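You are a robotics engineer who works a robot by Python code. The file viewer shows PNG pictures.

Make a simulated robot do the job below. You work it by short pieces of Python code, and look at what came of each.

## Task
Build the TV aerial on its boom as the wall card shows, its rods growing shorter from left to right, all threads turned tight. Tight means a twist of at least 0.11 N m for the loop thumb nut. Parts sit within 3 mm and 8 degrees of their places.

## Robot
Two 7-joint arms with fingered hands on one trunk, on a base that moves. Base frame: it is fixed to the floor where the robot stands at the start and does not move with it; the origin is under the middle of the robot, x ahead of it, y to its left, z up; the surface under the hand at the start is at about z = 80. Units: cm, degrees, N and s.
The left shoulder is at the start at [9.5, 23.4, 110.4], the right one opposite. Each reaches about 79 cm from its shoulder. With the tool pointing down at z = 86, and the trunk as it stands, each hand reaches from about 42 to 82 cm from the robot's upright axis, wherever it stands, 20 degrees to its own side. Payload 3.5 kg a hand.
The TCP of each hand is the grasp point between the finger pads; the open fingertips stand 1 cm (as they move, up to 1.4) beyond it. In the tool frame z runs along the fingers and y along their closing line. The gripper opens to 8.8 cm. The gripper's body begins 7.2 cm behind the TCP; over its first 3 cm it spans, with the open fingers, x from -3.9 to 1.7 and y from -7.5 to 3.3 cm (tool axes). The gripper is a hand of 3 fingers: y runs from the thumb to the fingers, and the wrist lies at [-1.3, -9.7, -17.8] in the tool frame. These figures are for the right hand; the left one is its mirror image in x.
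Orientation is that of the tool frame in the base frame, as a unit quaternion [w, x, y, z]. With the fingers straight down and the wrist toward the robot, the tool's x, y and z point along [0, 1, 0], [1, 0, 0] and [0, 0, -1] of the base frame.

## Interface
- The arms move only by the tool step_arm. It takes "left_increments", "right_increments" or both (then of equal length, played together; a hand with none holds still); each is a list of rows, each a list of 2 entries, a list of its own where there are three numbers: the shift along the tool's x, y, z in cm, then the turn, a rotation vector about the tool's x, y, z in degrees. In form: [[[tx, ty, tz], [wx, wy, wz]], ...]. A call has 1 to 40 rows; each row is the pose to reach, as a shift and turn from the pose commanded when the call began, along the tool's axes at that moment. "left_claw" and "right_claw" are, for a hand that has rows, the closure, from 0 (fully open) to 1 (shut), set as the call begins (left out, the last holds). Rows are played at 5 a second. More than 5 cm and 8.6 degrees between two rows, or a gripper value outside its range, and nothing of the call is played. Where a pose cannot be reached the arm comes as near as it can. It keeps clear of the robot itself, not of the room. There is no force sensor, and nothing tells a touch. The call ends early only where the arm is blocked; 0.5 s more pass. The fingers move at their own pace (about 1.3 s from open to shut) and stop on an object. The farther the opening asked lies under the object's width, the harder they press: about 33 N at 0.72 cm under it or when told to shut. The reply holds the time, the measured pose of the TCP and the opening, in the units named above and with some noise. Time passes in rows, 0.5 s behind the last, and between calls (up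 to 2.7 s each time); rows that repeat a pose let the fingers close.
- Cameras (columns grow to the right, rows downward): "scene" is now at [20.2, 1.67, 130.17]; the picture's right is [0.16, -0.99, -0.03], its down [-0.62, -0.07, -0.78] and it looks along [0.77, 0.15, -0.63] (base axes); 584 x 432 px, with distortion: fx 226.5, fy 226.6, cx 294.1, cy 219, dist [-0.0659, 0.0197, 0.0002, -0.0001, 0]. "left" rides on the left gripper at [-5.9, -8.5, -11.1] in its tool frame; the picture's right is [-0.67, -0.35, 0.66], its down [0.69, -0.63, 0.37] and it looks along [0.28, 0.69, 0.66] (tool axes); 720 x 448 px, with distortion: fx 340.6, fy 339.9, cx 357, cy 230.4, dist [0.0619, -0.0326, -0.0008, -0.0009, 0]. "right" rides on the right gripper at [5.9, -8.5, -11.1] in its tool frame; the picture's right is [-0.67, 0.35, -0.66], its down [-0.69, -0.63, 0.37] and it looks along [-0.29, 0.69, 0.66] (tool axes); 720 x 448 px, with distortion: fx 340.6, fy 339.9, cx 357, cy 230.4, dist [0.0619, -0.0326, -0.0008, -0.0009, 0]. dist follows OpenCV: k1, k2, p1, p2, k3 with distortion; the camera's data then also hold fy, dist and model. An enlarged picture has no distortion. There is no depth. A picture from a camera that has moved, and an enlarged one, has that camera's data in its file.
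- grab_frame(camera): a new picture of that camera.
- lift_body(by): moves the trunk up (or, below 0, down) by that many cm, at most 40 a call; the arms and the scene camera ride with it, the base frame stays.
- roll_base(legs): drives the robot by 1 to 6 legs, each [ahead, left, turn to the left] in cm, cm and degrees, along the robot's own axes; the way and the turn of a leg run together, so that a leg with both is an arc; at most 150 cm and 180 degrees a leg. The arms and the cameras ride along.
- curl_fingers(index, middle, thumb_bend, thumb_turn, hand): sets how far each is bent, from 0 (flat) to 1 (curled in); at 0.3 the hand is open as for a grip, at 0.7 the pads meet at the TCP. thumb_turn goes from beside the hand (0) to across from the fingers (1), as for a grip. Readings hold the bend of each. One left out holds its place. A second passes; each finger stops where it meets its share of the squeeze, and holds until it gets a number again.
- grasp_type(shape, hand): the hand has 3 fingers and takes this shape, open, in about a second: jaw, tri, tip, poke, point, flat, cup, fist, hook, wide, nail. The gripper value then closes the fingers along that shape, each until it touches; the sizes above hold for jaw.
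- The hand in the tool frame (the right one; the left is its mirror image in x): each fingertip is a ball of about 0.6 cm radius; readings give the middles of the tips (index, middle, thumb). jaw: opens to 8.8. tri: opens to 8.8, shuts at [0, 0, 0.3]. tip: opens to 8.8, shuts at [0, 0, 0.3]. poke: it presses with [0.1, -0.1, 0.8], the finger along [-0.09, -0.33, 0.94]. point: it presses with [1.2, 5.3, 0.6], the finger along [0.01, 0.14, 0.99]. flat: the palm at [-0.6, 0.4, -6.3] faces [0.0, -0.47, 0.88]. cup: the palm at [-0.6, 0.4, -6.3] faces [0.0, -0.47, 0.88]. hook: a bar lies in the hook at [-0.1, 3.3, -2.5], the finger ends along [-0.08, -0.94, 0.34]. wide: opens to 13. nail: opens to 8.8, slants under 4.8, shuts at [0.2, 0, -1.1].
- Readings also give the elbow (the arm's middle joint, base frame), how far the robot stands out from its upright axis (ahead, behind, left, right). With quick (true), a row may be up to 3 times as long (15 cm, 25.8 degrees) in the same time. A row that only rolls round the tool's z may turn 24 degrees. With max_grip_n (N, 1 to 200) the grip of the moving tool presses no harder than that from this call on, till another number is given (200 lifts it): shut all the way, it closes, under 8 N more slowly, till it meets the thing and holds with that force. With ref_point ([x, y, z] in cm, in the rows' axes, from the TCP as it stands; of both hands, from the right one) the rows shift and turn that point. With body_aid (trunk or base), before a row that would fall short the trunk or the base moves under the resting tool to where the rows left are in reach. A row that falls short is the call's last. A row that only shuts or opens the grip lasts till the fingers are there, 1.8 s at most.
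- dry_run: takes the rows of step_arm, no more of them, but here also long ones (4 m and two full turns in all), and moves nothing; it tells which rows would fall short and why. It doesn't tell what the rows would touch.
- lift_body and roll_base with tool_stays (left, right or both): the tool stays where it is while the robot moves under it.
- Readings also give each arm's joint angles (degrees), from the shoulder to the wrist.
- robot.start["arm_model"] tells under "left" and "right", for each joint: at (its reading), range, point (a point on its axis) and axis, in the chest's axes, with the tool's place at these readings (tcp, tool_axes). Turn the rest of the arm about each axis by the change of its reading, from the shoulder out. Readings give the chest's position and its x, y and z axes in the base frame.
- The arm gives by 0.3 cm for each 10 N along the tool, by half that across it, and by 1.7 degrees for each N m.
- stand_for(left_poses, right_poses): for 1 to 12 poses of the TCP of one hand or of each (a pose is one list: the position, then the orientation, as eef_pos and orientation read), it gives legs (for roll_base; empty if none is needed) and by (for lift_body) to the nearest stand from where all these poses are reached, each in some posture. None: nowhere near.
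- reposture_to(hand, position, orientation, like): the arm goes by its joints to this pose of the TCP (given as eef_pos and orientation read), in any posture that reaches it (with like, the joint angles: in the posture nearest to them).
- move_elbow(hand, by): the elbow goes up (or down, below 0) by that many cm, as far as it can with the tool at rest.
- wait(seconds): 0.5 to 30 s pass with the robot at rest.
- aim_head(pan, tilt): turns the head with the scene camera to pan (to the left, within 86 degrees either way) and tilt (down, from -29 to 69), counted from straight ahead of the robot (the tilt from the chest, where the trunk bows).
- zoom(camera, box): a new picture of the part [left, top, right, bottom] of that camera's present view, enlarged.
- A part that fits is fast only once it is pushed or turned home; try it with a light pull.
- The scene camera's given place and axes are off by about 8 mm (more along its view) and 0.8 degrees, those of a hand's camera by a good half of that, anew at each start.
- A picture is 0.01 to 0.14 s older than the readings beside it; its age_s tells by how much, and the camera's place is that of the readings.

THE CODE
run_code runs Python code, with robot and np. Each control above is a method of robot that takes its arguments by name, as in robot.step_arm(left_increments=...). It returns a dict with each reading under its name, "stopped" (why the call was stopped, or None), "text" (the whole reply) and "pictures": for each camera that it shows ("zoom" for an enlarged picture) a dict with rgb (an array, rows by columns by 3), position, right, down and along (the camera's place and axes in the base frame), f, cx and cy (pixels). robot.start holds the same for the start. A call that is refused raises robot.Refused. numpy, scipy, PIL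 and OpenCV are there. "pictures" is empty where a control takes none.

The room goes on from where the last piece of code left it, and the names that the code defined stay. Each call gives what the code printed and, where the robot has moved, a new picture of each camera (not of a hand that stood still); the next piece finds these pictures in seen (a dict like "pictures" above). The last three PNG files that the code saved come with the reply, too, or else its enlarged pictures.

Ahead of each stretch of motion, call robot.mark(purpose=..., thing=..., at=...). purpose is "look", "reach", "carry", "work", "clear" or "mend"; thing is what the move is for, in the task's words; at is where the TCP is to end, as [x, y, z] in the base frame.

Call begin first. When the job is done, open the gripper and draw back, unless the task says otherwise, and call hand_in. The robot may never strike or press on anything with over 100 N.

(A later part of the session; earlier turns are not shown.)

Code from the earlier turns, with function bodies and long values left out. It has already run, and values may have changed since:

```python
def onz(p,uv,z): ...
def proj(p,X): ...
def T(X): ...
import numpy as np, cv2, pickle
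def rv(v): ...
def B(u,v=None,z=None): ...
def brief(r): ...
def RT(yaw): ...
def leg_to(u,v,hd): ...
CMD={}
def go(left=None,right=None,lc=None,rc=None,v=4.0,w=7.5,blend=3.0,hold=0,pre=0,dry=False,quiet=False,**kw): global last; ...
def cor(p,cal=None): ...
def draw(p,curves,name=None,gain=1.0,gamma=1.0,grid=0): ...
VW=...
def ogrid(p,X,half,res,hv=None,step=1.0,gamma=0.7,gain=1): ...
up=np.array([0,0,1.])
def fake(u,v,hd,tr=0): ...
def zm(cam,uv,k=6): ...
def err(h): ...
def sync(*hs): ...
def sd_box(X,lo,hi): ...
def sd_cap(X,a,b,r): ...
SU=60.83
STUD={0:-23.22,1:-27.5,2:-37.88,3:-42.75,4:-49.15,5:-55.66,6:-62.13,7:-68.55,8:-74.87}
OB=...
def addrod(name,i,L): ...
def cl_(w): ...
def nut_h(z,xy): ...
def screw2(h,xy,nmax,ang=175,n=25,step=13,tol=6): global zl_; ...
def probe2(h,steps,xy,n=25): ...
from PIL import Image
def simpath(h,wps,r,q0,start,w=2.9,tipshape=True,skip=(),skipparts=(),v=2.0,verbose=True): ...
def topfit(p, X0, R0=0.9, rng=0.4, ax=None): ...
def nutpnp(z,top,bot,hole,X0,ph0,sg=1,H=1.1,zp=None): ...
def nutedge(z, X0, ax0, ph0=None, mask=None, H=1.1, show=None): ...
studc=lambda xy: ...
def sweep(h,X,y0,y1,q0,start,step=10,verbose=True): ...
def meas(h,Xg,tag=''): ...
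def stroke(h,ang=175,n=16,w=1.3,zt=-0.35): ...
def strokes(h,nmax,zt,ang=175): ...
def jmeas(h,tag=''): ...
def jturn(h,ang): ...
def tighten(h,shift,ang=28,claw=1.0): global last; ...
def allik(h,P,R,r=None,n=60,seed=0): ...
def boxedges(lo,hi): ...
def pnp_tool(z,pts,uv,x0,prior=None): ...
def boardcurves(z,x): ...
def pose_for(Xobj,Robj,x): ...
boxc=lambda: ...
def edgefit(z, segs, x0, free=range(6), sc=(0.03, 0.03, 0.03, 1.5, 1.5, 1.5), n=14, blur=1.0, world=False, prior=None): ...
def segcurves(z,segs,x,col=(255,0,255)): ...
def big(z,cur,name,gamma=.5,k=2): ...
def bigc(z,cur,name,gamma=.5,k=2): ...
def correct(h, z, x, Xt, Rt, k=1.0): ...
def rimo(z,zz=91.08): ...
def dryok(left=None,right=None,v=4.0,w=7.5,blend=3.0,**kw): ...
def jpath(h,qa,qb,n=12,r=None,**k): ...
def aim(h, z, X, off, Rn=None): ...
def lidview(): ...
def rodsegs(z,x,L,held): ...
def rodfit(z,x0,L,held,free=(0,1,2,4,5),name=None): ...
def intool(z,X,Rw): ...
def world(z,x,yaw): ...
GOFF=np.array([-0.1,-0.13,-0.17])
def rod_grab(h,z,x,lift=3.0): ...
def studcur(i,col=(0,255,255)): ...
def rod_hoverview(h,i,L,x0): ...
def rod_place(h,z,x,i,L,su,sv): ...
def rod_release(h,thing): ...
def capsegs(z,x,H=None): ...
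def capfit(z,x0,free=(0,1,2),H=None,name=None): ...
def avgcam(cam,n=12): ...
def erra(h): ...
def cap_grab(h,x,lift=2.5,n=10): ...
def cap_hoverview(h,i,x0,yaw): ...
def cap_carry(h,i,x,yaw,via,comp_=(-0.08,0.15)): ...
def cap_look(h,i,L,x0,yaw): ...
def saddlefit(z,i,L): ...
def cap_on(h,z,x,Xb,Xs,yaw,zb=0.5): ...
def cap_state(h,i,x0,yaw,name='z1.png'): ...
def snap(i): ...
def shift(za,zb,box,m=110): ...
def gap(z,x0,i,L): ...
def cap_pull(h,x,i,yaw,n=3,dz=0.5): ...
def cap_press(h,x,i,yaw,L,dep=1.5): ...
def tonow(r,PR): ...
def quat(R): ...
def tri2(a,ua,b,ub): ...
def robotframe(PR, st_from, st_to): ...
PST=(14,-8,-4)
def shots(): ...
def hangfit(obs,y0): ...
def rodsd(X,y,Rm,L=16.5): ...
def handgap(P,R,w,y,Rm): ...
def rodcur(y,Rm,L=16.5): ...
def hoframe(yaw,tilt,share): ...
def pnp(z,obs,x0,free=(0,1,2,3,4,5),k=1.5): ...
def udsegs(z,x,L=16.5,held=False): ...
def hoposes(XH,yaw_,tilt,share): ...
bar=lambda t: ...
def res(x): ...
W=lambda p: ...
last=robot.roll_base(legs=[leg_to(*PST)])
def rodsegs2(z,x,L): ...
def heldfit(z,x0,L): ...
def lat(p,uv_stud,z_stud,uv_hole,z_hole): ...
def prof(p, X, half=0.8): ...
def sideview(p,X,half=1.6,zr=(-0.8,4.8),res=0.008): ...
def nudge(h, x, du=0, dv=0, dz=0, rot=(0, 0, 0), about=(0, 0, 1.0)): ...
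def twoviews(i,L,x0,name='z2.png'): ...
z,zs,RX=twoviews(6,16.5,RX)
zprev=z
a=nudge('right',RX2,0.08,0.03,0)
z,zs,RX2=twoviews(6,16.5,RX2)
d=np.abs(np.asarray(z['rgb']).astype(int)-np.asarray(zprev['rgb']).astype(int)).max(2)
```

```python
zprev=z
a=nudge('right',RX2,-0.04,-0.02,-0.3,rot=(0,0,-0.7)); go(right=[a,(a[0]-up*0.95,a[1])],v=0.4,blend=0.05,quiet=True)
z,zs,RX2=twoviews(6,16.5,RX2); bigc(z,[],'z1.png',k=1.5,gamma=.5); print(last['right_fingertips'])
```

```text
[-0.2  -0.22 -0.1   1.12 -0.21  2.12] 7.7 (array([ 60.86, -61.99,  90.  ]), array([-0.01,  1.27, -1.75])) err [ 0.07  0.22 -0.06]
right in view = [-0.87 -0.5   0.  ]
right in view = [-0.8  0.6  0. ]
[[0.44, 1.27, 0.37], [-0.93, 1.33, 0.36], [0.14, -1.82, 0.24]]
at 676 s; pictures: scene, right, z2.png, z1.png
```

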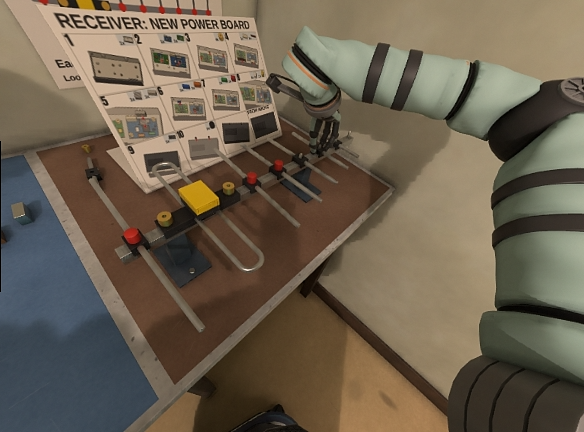

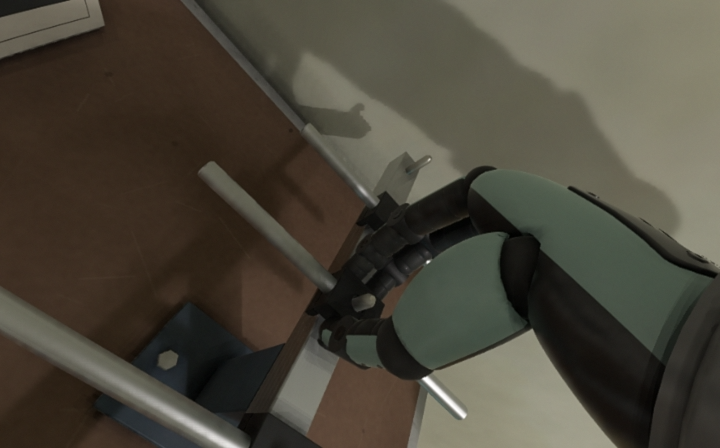

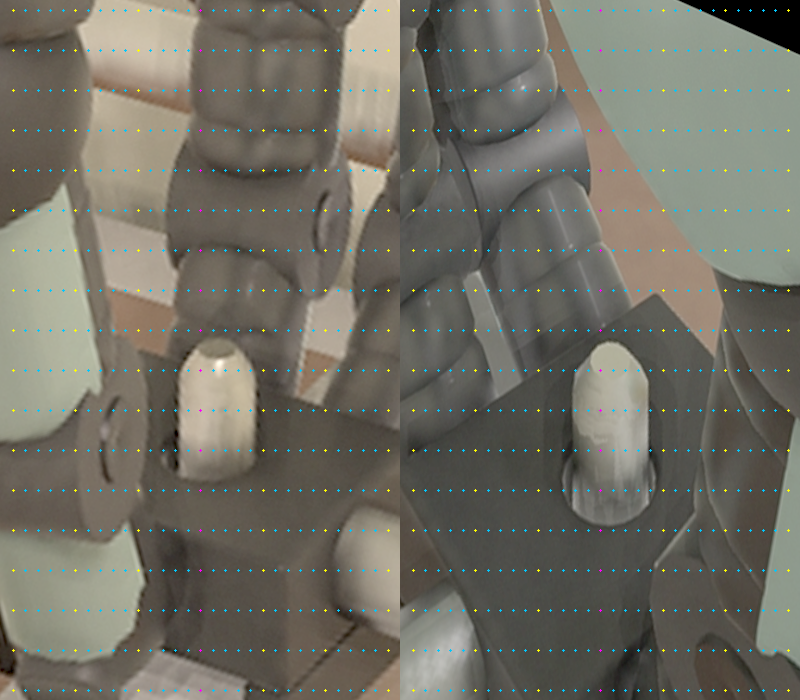

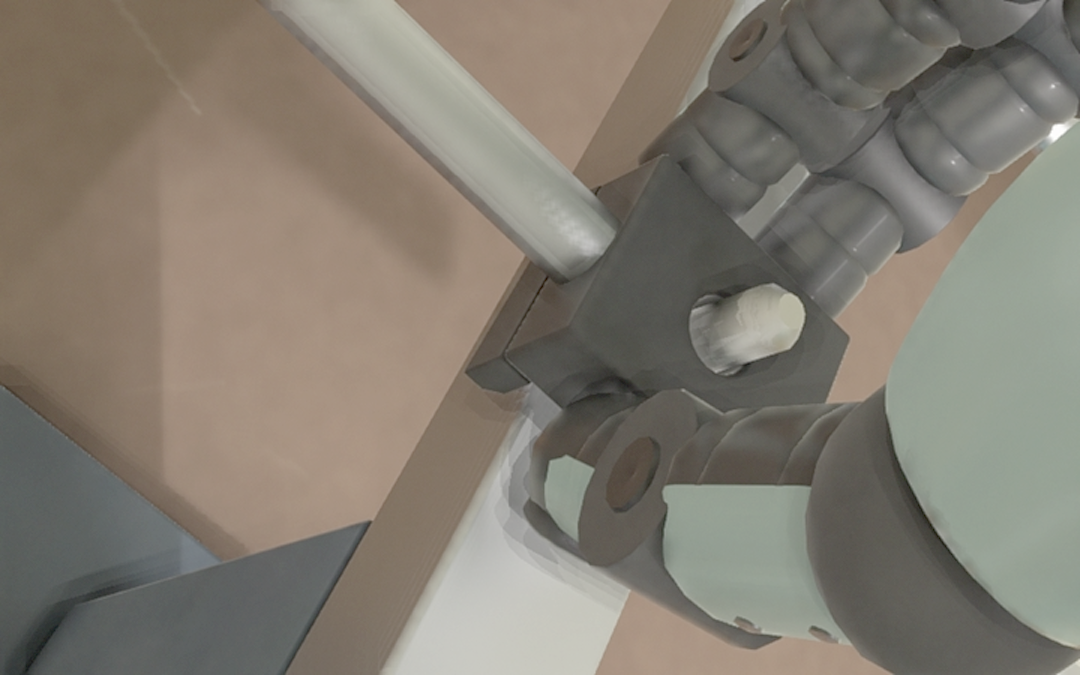

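```python
rod_release('right','16.5 cm rod')
P,R=CMD['right']
go(right=[(P+up*3.0,R)],rc=cl_(3.4),pre=2,v=1.5,quiet=True); addrod('rod6',6,16.5)
z=zm('right',(310,315),3.0); a=draw(z,[],gamma=.5)
zs=zm('scene',(310,160),6); Image.fromarray(np.hstack([a[:436],draw(zs,[],gamma=.6)[:436]])).save('z1.png')
ims=[]
for k in ('RX1','LR','LS','RV'):
    ims.append(ogrid(cor(VW[k]),B(95,-29,81.0),13,0.05,hv=13,step=2))
Image.fromarray(np.vstack([np.hstack(ims[:2]),np.hstack(ims[2:])])).save('z2.png')
```

```text
at 678 s; pictures: scene, right, z1.png, z2.png
```

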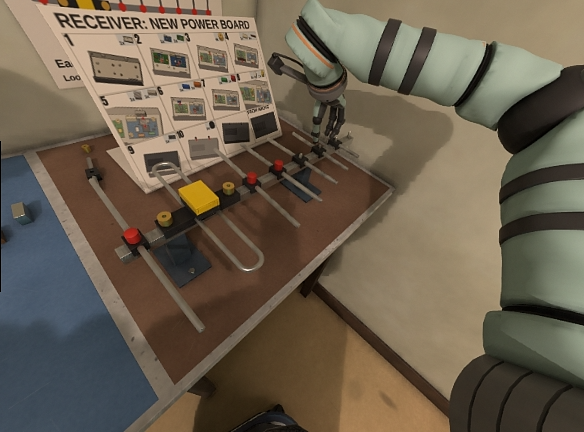

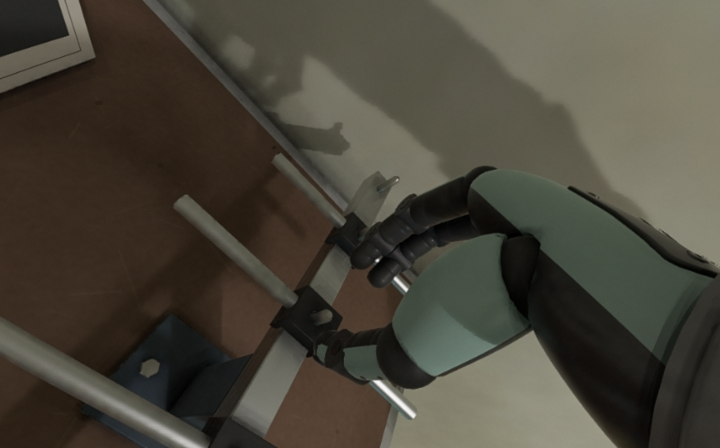

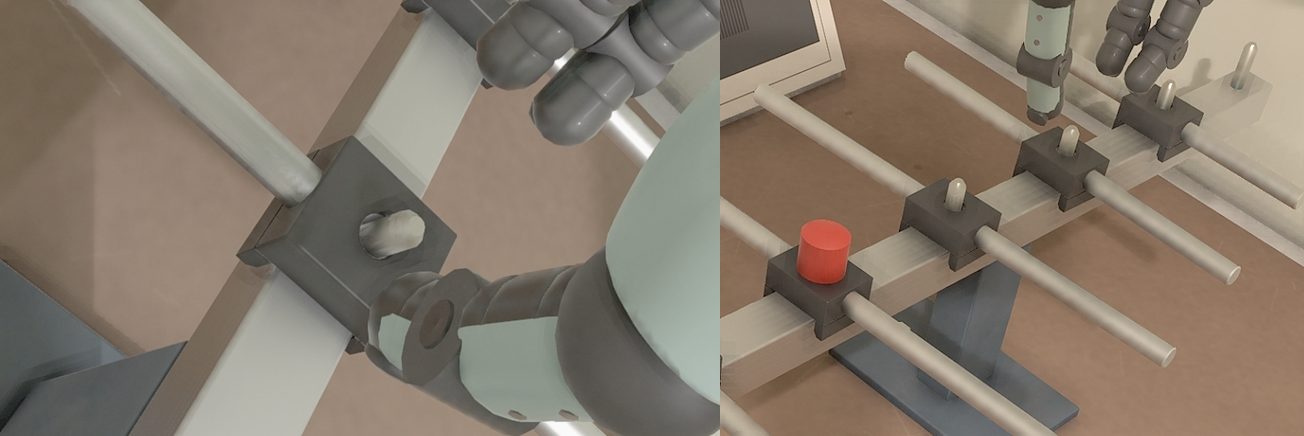

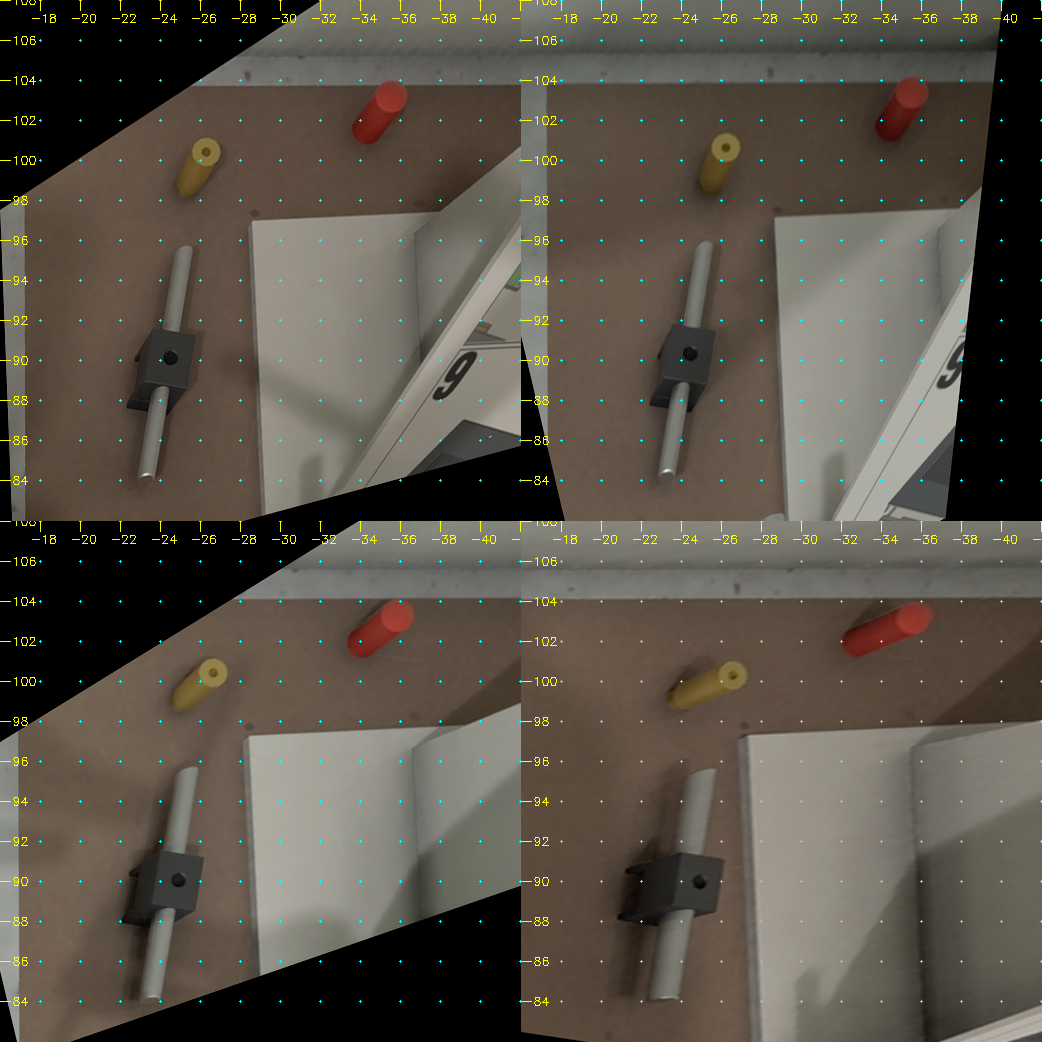

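```python
x_,y_,h_=last['robot x, y, heading']; now=tuple(T([x_,y_,0])[:2])+(h_,)
S4=(19.5,-2,25); r4=fake(*S4,-10)
OB['brass']=lambda X:sd_cap(X,(99.9,-25.8,80),(99.9,-25.8,80.9),0.85)
OB['greyblock']=lambda X:sd_box(X,(80,-16,80),(85.5,-12,82.3))
XRe=B(89.6,-24.2,81.6); YR=-98.5; Rr=RT(YR); Pr=XRe-Rr@GOFF
P,R=CMD['right']; w1=[(P+up*3.5,R),(B(60,-48,101),RT(-92))]
st_=robotframe(w1[-1],now,S4); print(T(st_[0]),T(robotframe(CMD['left'],now,S4)[0]))
q=simpath('right',w1,last,last['right_joint angles'],CMD['right'],w=3.4,tipshape=False)
w2=[(Pr+B(-1,5,11),RT(-92)),(Pr+B(0,1.5,5),Rr),(Pr+up*2.1,Rr),(Pr,Rr)]
q=simpath('right',w2,r4,q,st_,w=3.4,tipshape=False)
print(dryok(right=w1+[tonow(r4,p) for p in w2]))
ogr=ogrid(cor(VW['RX1']),B(84,-14,81.0),8,0.03,hv=10,step=2); Image.fromarray(ogr).save('z1.png')
```

```text
[ 79.26 -14.69 101.  ] [ 65.97  39.1  103.19]
right short 0.0 margin 19 q [148.0, 64.0, -103.0, 95.0, -142.0, 145.0, -115.0] elb [ 35. -54. 118.] [(2.16, 'studs', 'thumbtip', 0), (2.78, 'rod6', 'thumbtip', 0)]
right short 0.0 margin 19 q [115.0, 56.0, -98.0, 64.0, -145.0, 134.0, -93.0] elb [ 66. -30. 104.] [(0.53, 'table', 'indextip', 14), (1.8, 'cardbase', 'indextip', 14), (2.76, 'card', 'palm', 12)]
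(13, 'every row is in reach')
at 678 s; pictures: scene, z1.png
```

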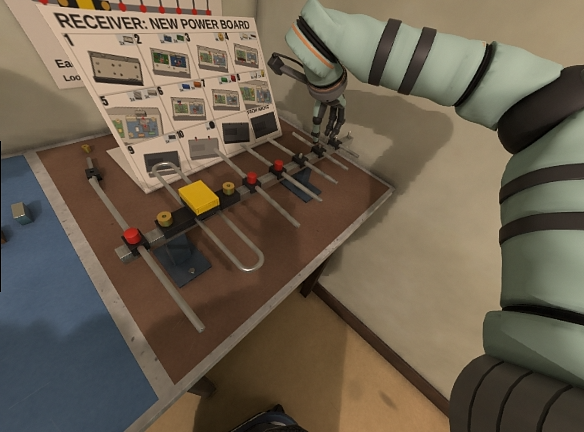

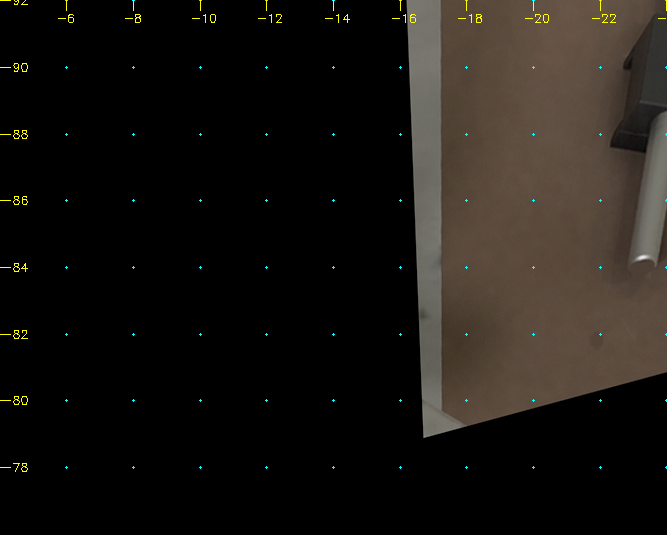

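```python
robot.mark(purpose='reach',thing='11 cm rod',at=[float(v) for v in Pr])
go(right=w1,quiet=True)
last=robot.roll_base(legs=[leg_to(*S4)]); sync(); brief(last)
n,t=dryok(right=w2); print(t)
simpath('right',w2,last,last['right_joint angles'],CMD['right'],w=3.4,tipshape=False)
VW['RY']=zm('right',(240,200),2.0); Image.fromarray(draw(VW['RY'],[],gamma=.55)).resize((1080,675)).save('z1.png')
```

```text
t=682.1 stop=None
 left: T=[ 66.28  38.98 103.04] rot=[-0.1 -0.3  9.1] w=2.81 q=[146, 103, -91, 113, 125, -97, 70] elb=[ 33.  51. 110.]
 right: T=[ 79.13 -14.91 100.95] rot=[ -0.1  -0.2 -63.3] w=3.37 q=[152, 64, -107, 96, -137, 142, -112] elb=[ 59. -32. 119.]
 base T=[19.47 -1.75] hd=24.6 chest=[28.07 -0.41 97.89] cx=[0.8453, 0.3842, -0.3713] travel=[-7.6, 37.9] out=[61.0, 25.5, 57.5, 43.4]
every row is in reach
right short 0.0 margin 20 q [118.0, 56.0, -103.0, 65.0, -140.0, 131.0, -90.0] elb [ 66. -30. 105.] [(0.53, 'table', 'indextip', 14), (1.8, 'cardbase', 'indextip', 14), (2.76, 'card', 'palm', 12)]
at 682 s; pictures: scene, right, left, z1.png
```

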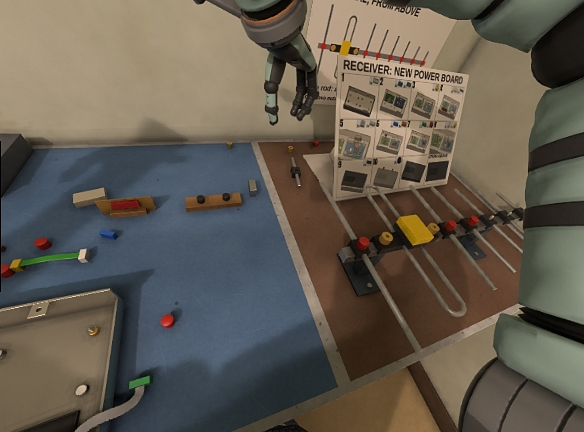

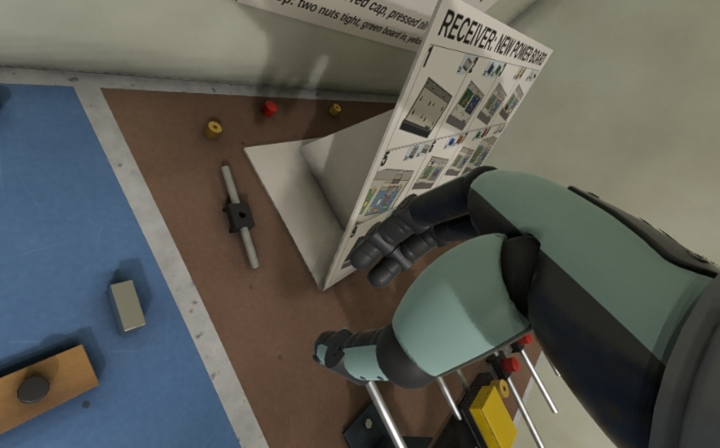

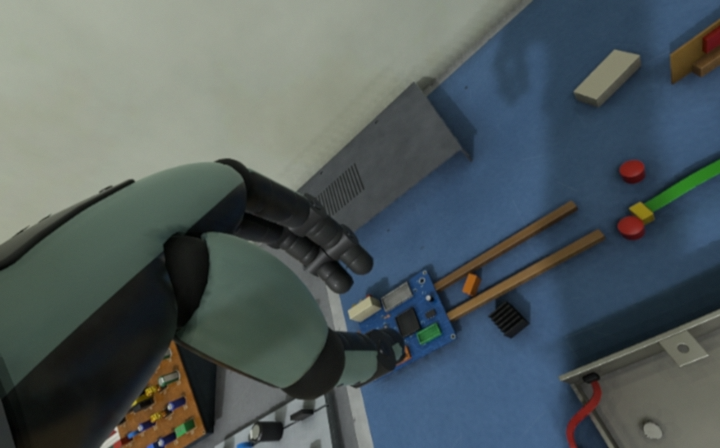

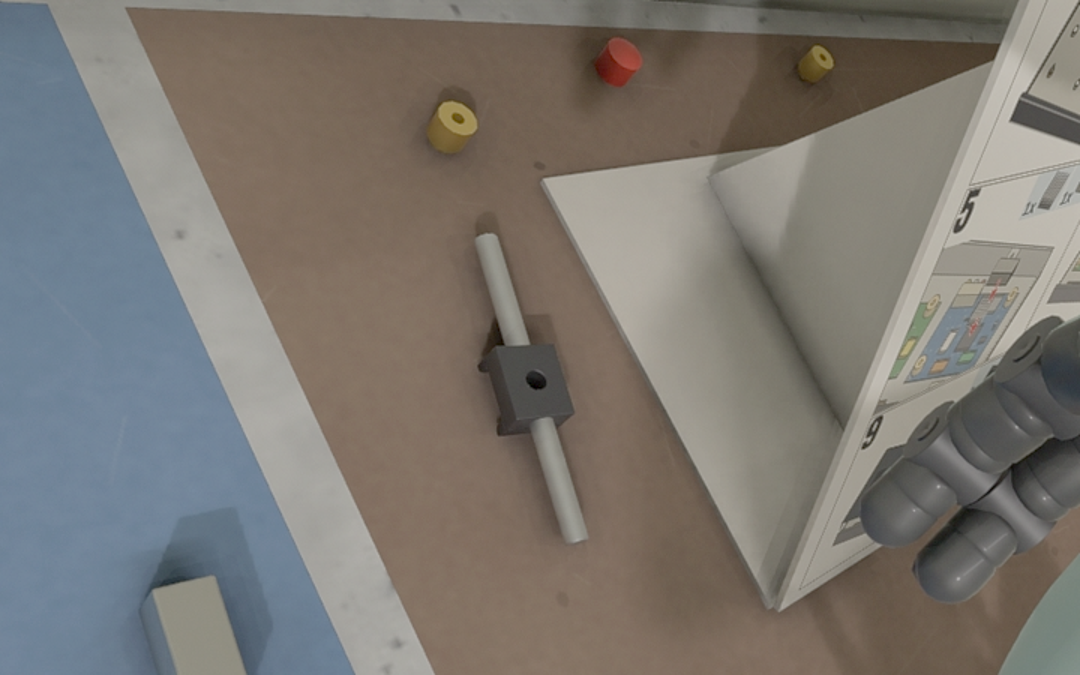

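```python
VW['RZ1']=zm('right',(330,90),2.5); VW['SR']=zm('scene',(325,140),3.5); VW['LU']=zm('left',(630,210),4); VW['SS']=zm('scene',(50,255),4.5)
c=cor(VW['RY']); XRe=onz(c,(536/1.5,379/1.5),81.6); print(T(XRe),T(onz(c,(620/1.5,53/1.5),81.27)),T(onz(c,(457/1.5,118/1.5),81.4)))
Pr=XRe-Rr@GOFF
w2=[(Pr+B(-1,5,11),RT(-92)),(Pr+B(0,1.5,5),Rr),(Pr+up*2.1,Rr)]
go(right=w2,v=3.0)
z=zm('right',(315,300),2.5); x,s=rodfit(z,intool(z,XRe,Rr),11.3,False,free=(0,1,5)); print(x,s,world(z,x,0))
x2,s2=edgefit(z,rodsegs(z,x,11.3,False),x,free=(0,1,2,5),n=12); print(x2,s2); bigc(z,segcurves(z,rodsegs(z,x2,11.3,False),x2),'z1.png',gamma=.5,k=1.5)
```

```text
[ 89.65 -23.87  81.6 ] [102.82 -34.68  81.27] [ 99.85 -25.69  81.4 ]
t=684.6 stop=None
 left: T=[ 66.35  38.88 103.13] rot=[-0.1 -0.3  9.1] w=2.81 q=[146, 103, -91, 113, 125, -97, 70] elb=[ 33.  51. 110.]
 right: T=[ 89.89 -24.44  83.84] rot=[ -0.2  -0.2 -98.3] w=3.37 q=[124, 56, -110, 65, -134, 130, -91] elb=[ 66. -30. 107.]
 base T=[19.47 -1.77] hd=24.5 chest=[28.11 -0.47 97.86] cx=[0.8452, 0.3839, -0.3719] travel=[-7.6, 37.9] out=[76.4, 25.5, 57.5, 42.7]
  err right [ 0.16 -0.43  0.31] [-0.23 -0.01  0.15]
[-0.12 -0.4   2.14 -0.06  0.07  1.52] 11.73710169972923 (array([ 89.86, -24.06,  81.6 ]), array([ -0.  ,  -0.  , -99.94]))
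[-0.13 -0.38  2.16 -0.06  0.07  1.52] 11.773831466677077
at 685 s; pictures: scene, right, z1.png
```

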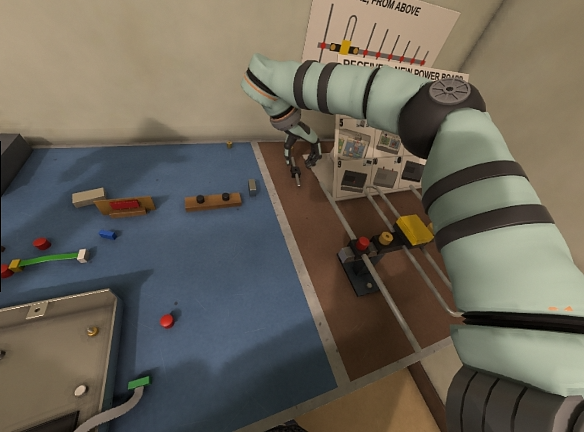

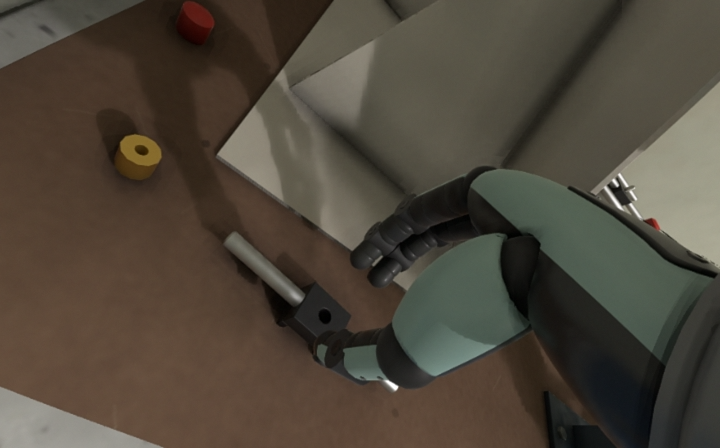

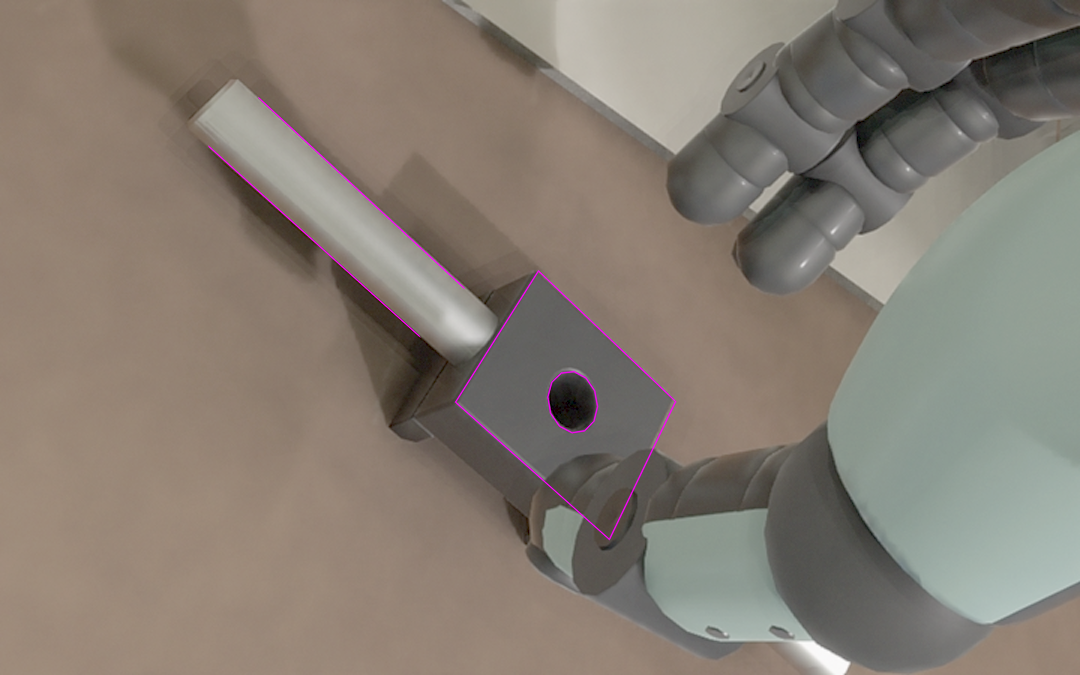

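```python
VW['RZ2']=zm('right',(200,90),2.3); VW['RZ3']=zm('right',(470,110),1.6)
rod_grab('right',z,x2)
z=zm('right',(320,305),3.2); RX,s=heldfit(z,np.r_[GOFF,0,0,0],11.3); print(RX,s,world(z,RX,0),T(err('right')[0]))
bigc(z,segcurves(z,rodsegs2(z,RX,11.3),RX),'z1.png',k=1.5,gamma=.5)
VW['RZ4']=zm('right',(240,90),2.3)
```

```text
[[0.57, 1.49, 0.26], [-0.95, 1.5, 0.34], [0.03, -1.47, 0.22]] 1.79
[-0.03  0.02 -0.19  0.96  0.31  1.38] 9.208571980967962 (array([ 89.88, -24.1 ,  84.61]), array([   0.97,    0.65, -101.56])) [ 0.19 -0.33  0.22]
at 688 s; pictures: scene, right, z1.png
```

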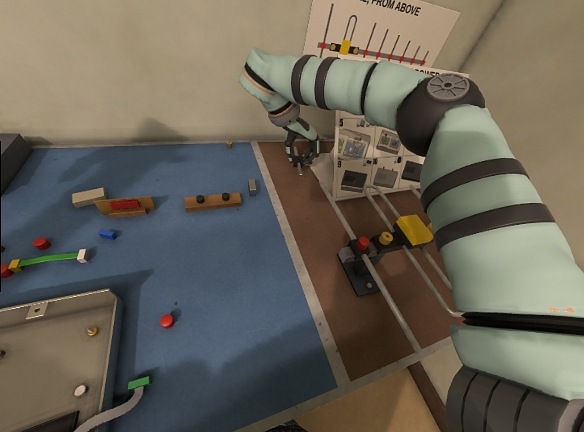

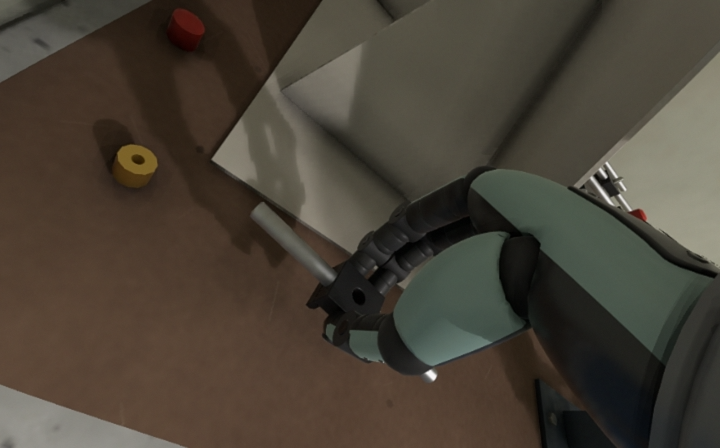

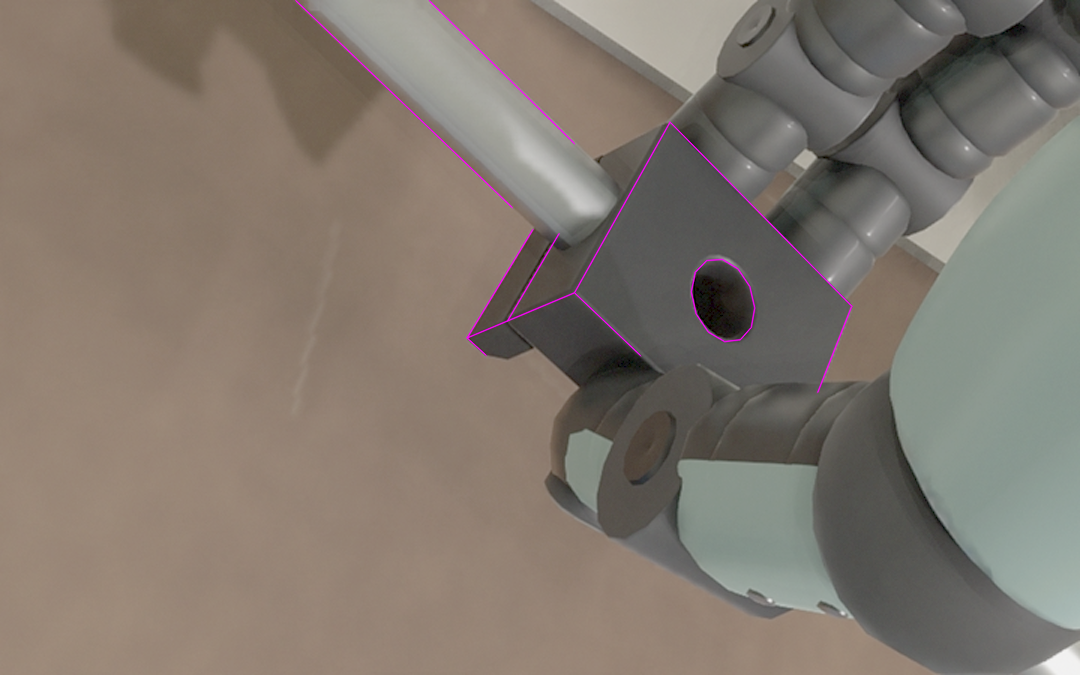

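```python
P,R=CMD['right']
robot.mark(purpose='carry',thing='11 cm rod',at=[float(v) for v in B(SU,STUD[8],89.7)])
w1=[(P+B(-0.5,4,5),R),(B(80,-15,100),RT(-68))]
simpath('right',w1,last,last['right_joint angles'],CMD['right'],w=2.2,tipshape=False)
n,t=dryok(right=w1); print(t)
if t.startswith('every'):
    go(right=w1,v=3.5,quiet=True)
    last=robot.roll_base(legs=[leg_to(*PST)]); sync(); brief(last)
    z=zm('right',(320,305),3.2); RX,s=heldfit(z,RX,11.3); print(RX,s)
    Ph8,Rh8=pose_for(B(SU-0.05,STUD[8]+0.1,92.9),RT(-90),RX*np.array([1,1,1,0.6,1,1]))
    wp=[(Ph8+B(0,3,4),Rh8),(Ph8,Rh8)]
    simpath('right',wp+[(Ph8-up*3.1,Rh8)],last,last['right_joint angles'],CMD['right'],w=3.3,tipshape=False,skip=('studs','boom'))
    n,t=dryok(right=wp+[(Ph8-up*3.4,Rh8)]); print(t)
    if t.startswith('every'):
        go(right=wp,v=3,blend=1.5,hold=1)
        z,zs,RX=twoviews(8,11.3,RX); bigc(z,segcurves(z,rodsegs2(z,RX,11.3),RX)+studcur(8),'z1.png',k=1.5,gamma=.5)
```

```text
right short 0.0 margin 18 q [152.0, 61.0, -111.0, 92.0, -132.0, 138.0, -107.0] elb [ 59. -30. 119.] []
every row is in reach
t=692.6 stop=None
 left: T=[ 74.59   4.96 103.24] rot=[ -0.1  -0.5 -19.9] w=2.81 q=[146, 103, -91, 113, 125, -97, 70] elb=[ 51.  32. 110.]
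 right: T=[ 60.54 -49.06 100.05] rot=[  0.1  -0.1 -96.9] w=1.79 q=[153, 61, -112, 93, -133, 139, -108] elb=[ 34. -52. 119.]
 base T=[13.81 -8.38] hd=-4.4 chest=[ 22.14 -10.98  97.94] cx=[0.9254, -0.0711, -0.3723] travel=[-7.5, 38.0] out=[62.7, 26.4, 57.4, 42.6]
[-0.03 -0.02 -0.19 -0.01  0.03  2.15] 9.841415473807475
right short 0.0 margin 18 q [128.0, 79.0, -110.0, 74.0, -133.0, 98.0, -120.0] elb [ 31. -61. 109.] [(1.59, 'rod7', 'thumbtip', 17)]
every row is in reach
t=695.7 stop=None
 left: T=[ 74.63   4.96 103.22] rot=[ -0.   -0.3 -19.6] w=2.81 q=[146, 103, -91, 113, 125, -97, 70] elb=[ 51.  32. 110.]
 right: T=[ 60.88 -74.73  92.69] rot=[ -0.2  -0.2 -88.1] w=1.8 q=[134, 79, -112, 73, -133, 102, -124] elb=[ 30. -60. 111.]
 base T=[13.82 -8.36] hd=-4.4 chest=[ 22.18 -11.02  97.94] cx=[0.9252, -0.0707, -0.3728] travel=[-7.5, 38.0] out=[69.8, 26.4, 57.4, 52.3]
  err right [ 0.07  0.05 -0.02] [-0.22 -0.06 -0.24]
[-0.03 -0.02 -0.16 -0.34  0.71  1.85] 9.5 (array([ 60.94, -74.65,  92.75]), array([-0.26, -0.84,  0.01])) err [ 0.16  0.12 -0.12]
right in view = [-0.92 -0.4   0.  ]
right in view = [-0.83  0.56  0.  ]
at 696 s; pictures: scene, right, left, z2.png, z1.png
```

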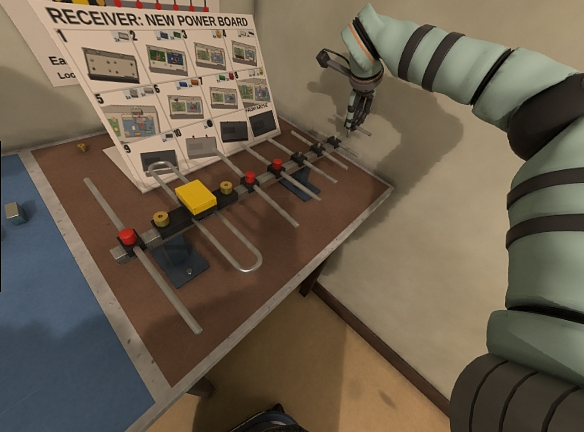

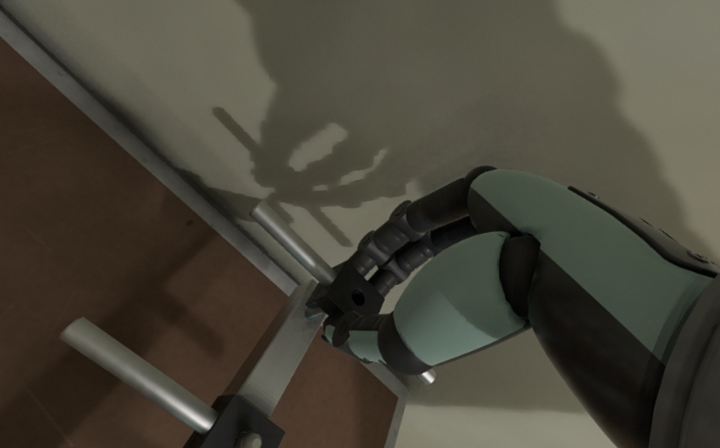

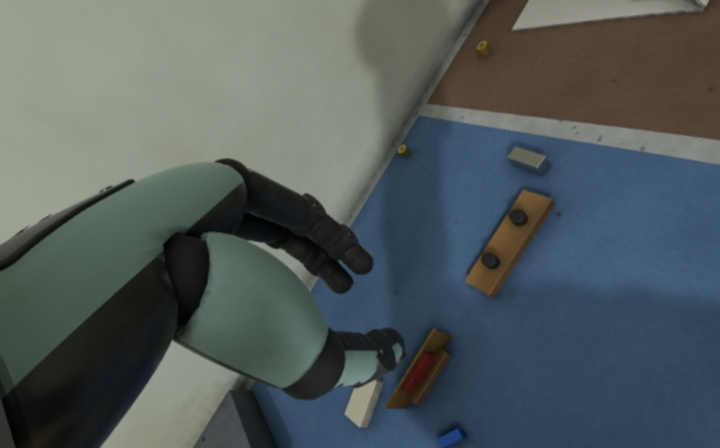

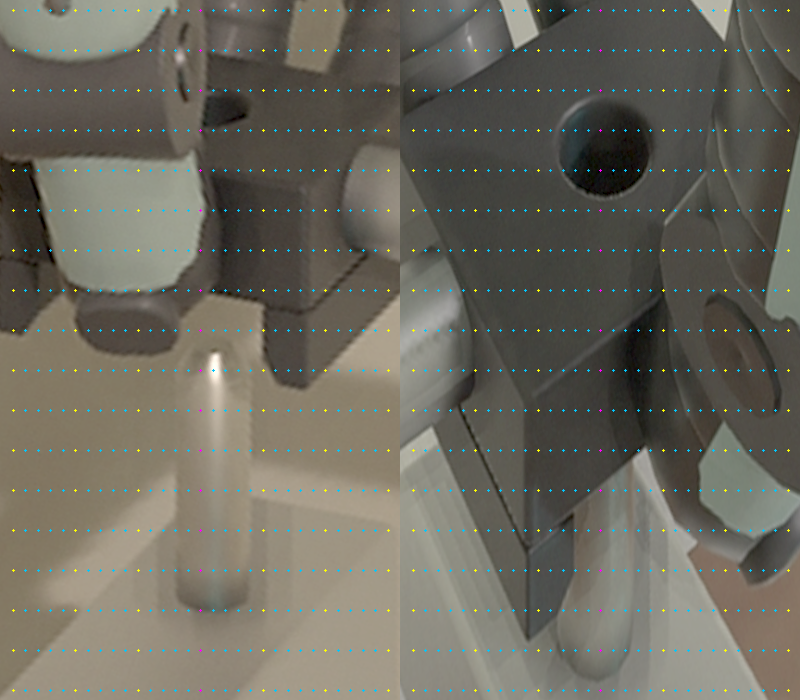

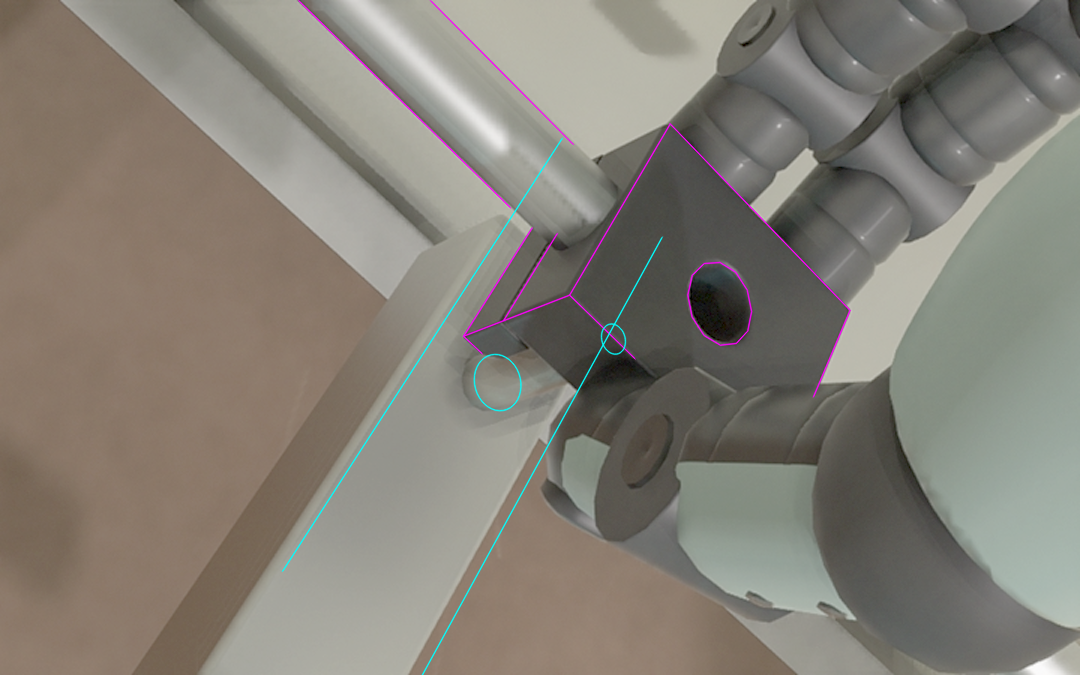

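```python
a=nudge('right',RX,-0.01,-0.11,-0.3); go(right=[a,(a[0]-up*0.5,a[1])],v=0.3,blend=0.05,quiet=True)
z,zs,RX=twoviews(8,11.3,RX); zprev=z
```

```text
[-0.03 -0.03 -0.17 -0.27  0.64  1.93] 9.4 (array([ 60.97, -74.84,  92.09]), array([-0.13, -0.76,  0.02])) err [0.19 0.03 0.  ]
right in view = [-0.92 -0.4   0.  ]
right in view = [-0.82  0.57  0.  ]
at 697 s; pictures: scene, right, z2.png
```

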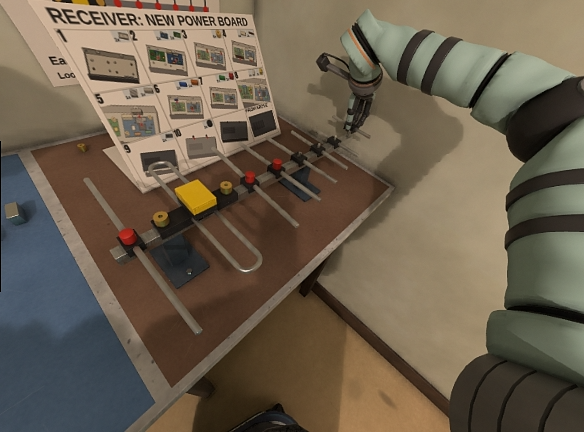

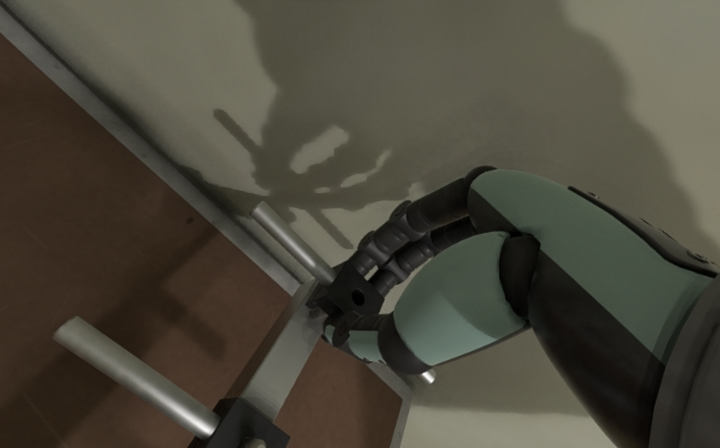

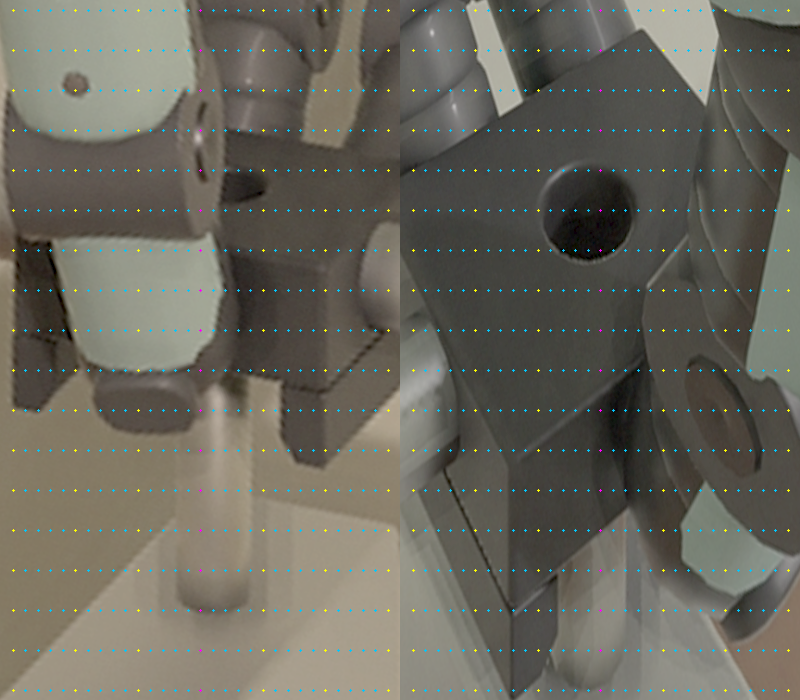

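```python
a=nudge('right',RX,0.04,0.045,0); go(right=[a,(a[0]-up*0.5,a[1])],v=0.17,blend=0.03,quiet=True)
z,zs,RX2=twoviews(8,11.3,RX)
```

```text
[-0.03 -0.03 -0.18 -0.38  1.12  1.59] 9.0 (array([ 60.89, -75.  ,  91.7 ]), array([-0.08, -1.18,  0.33])) err [ 0.08 -0.18  0.11]
right in view = [-0.92 -0.4   0.  ]
right in view = [-0.82  0.57  0.  ]
at 698 s; pictures: scene, right, z2.png
```

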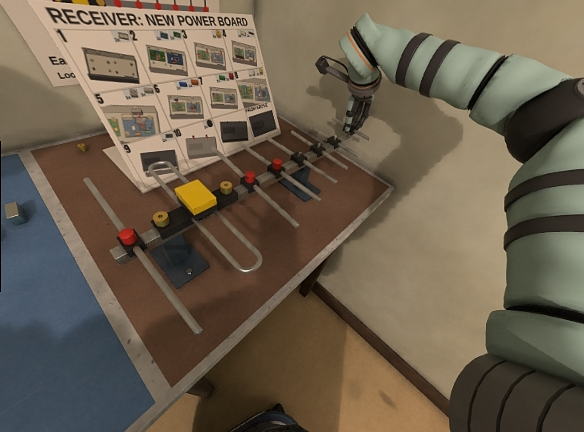

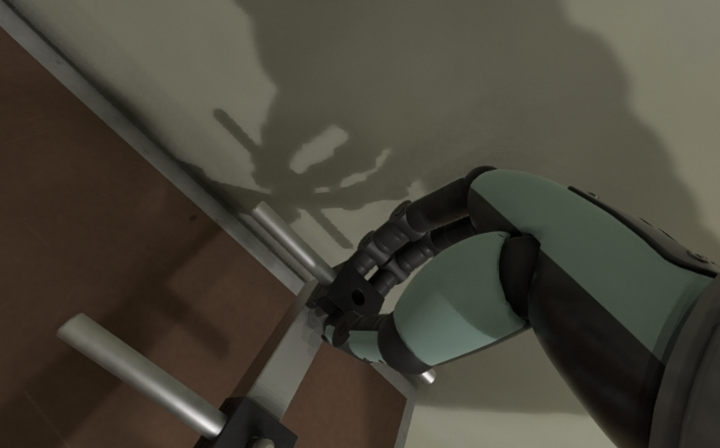

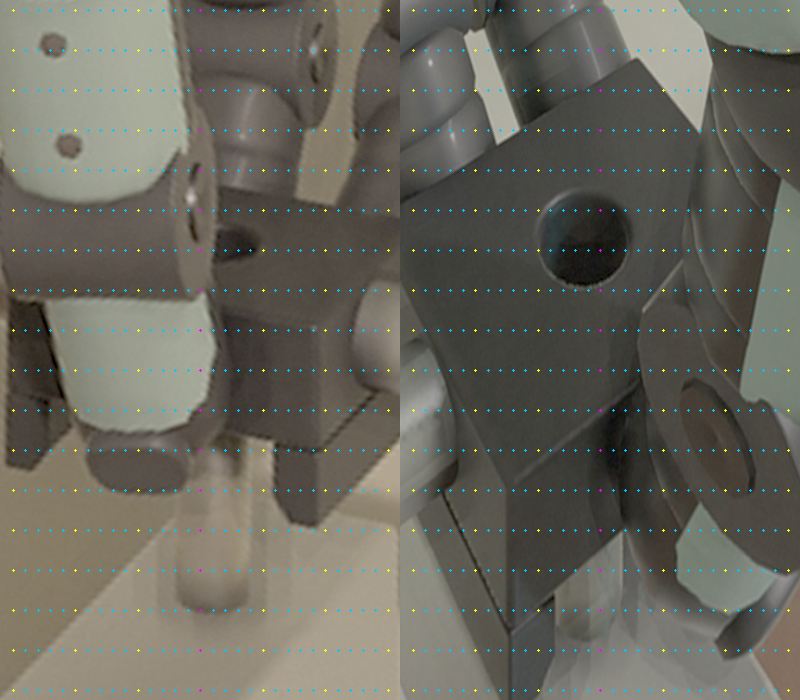

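```python
go(right=[nudge('right',RX2,0.01,0.01,-0.5)],v=0.25,quiet=True)
z,zs,RX3=twoviews(8,11.3,RX2,'z3.png')
if np.abs(RX3[3:5]-RX2[3:5]).max()<2.0 and abs(RX3[2]-RX2[2])<0.08:
    go(right=[nudge('right',RX3,0,0,-1.15)],v=0.4,quiet=True)
    z,zs,RX3=twoviews(8,11.3,RX3); bigc(z,[],'z1.png',k=1.5,gamma=.5)
```

```text
[-0.03 -0.06 -0.19 -0.82  1.36  1.56] 9.0 (array([ 60.83, -74.91,  91.11]), array([-0.65, -1.5 ,  0.4 ])) err [ 0.   -0.12  0.01]
right in view = [-0.92 -0.4   0.  ]
right in view = [-0.83  0.56  0.  ]
[-0.   -0.02 -0.17 -0.54  0.    2.8 ] 8.8 (array([ 60.92, -74.85,  90.17]), array([-0.63, -0.25, -0.86])) err [ 0.07 -0.03  0.24]
right in view = [-0.92 -0.4   0.  ]
right in view = [-0.83  0.56  0.  ]
at 701 s; pictures: scene, right, z3.png, z2.png, z1.png
```

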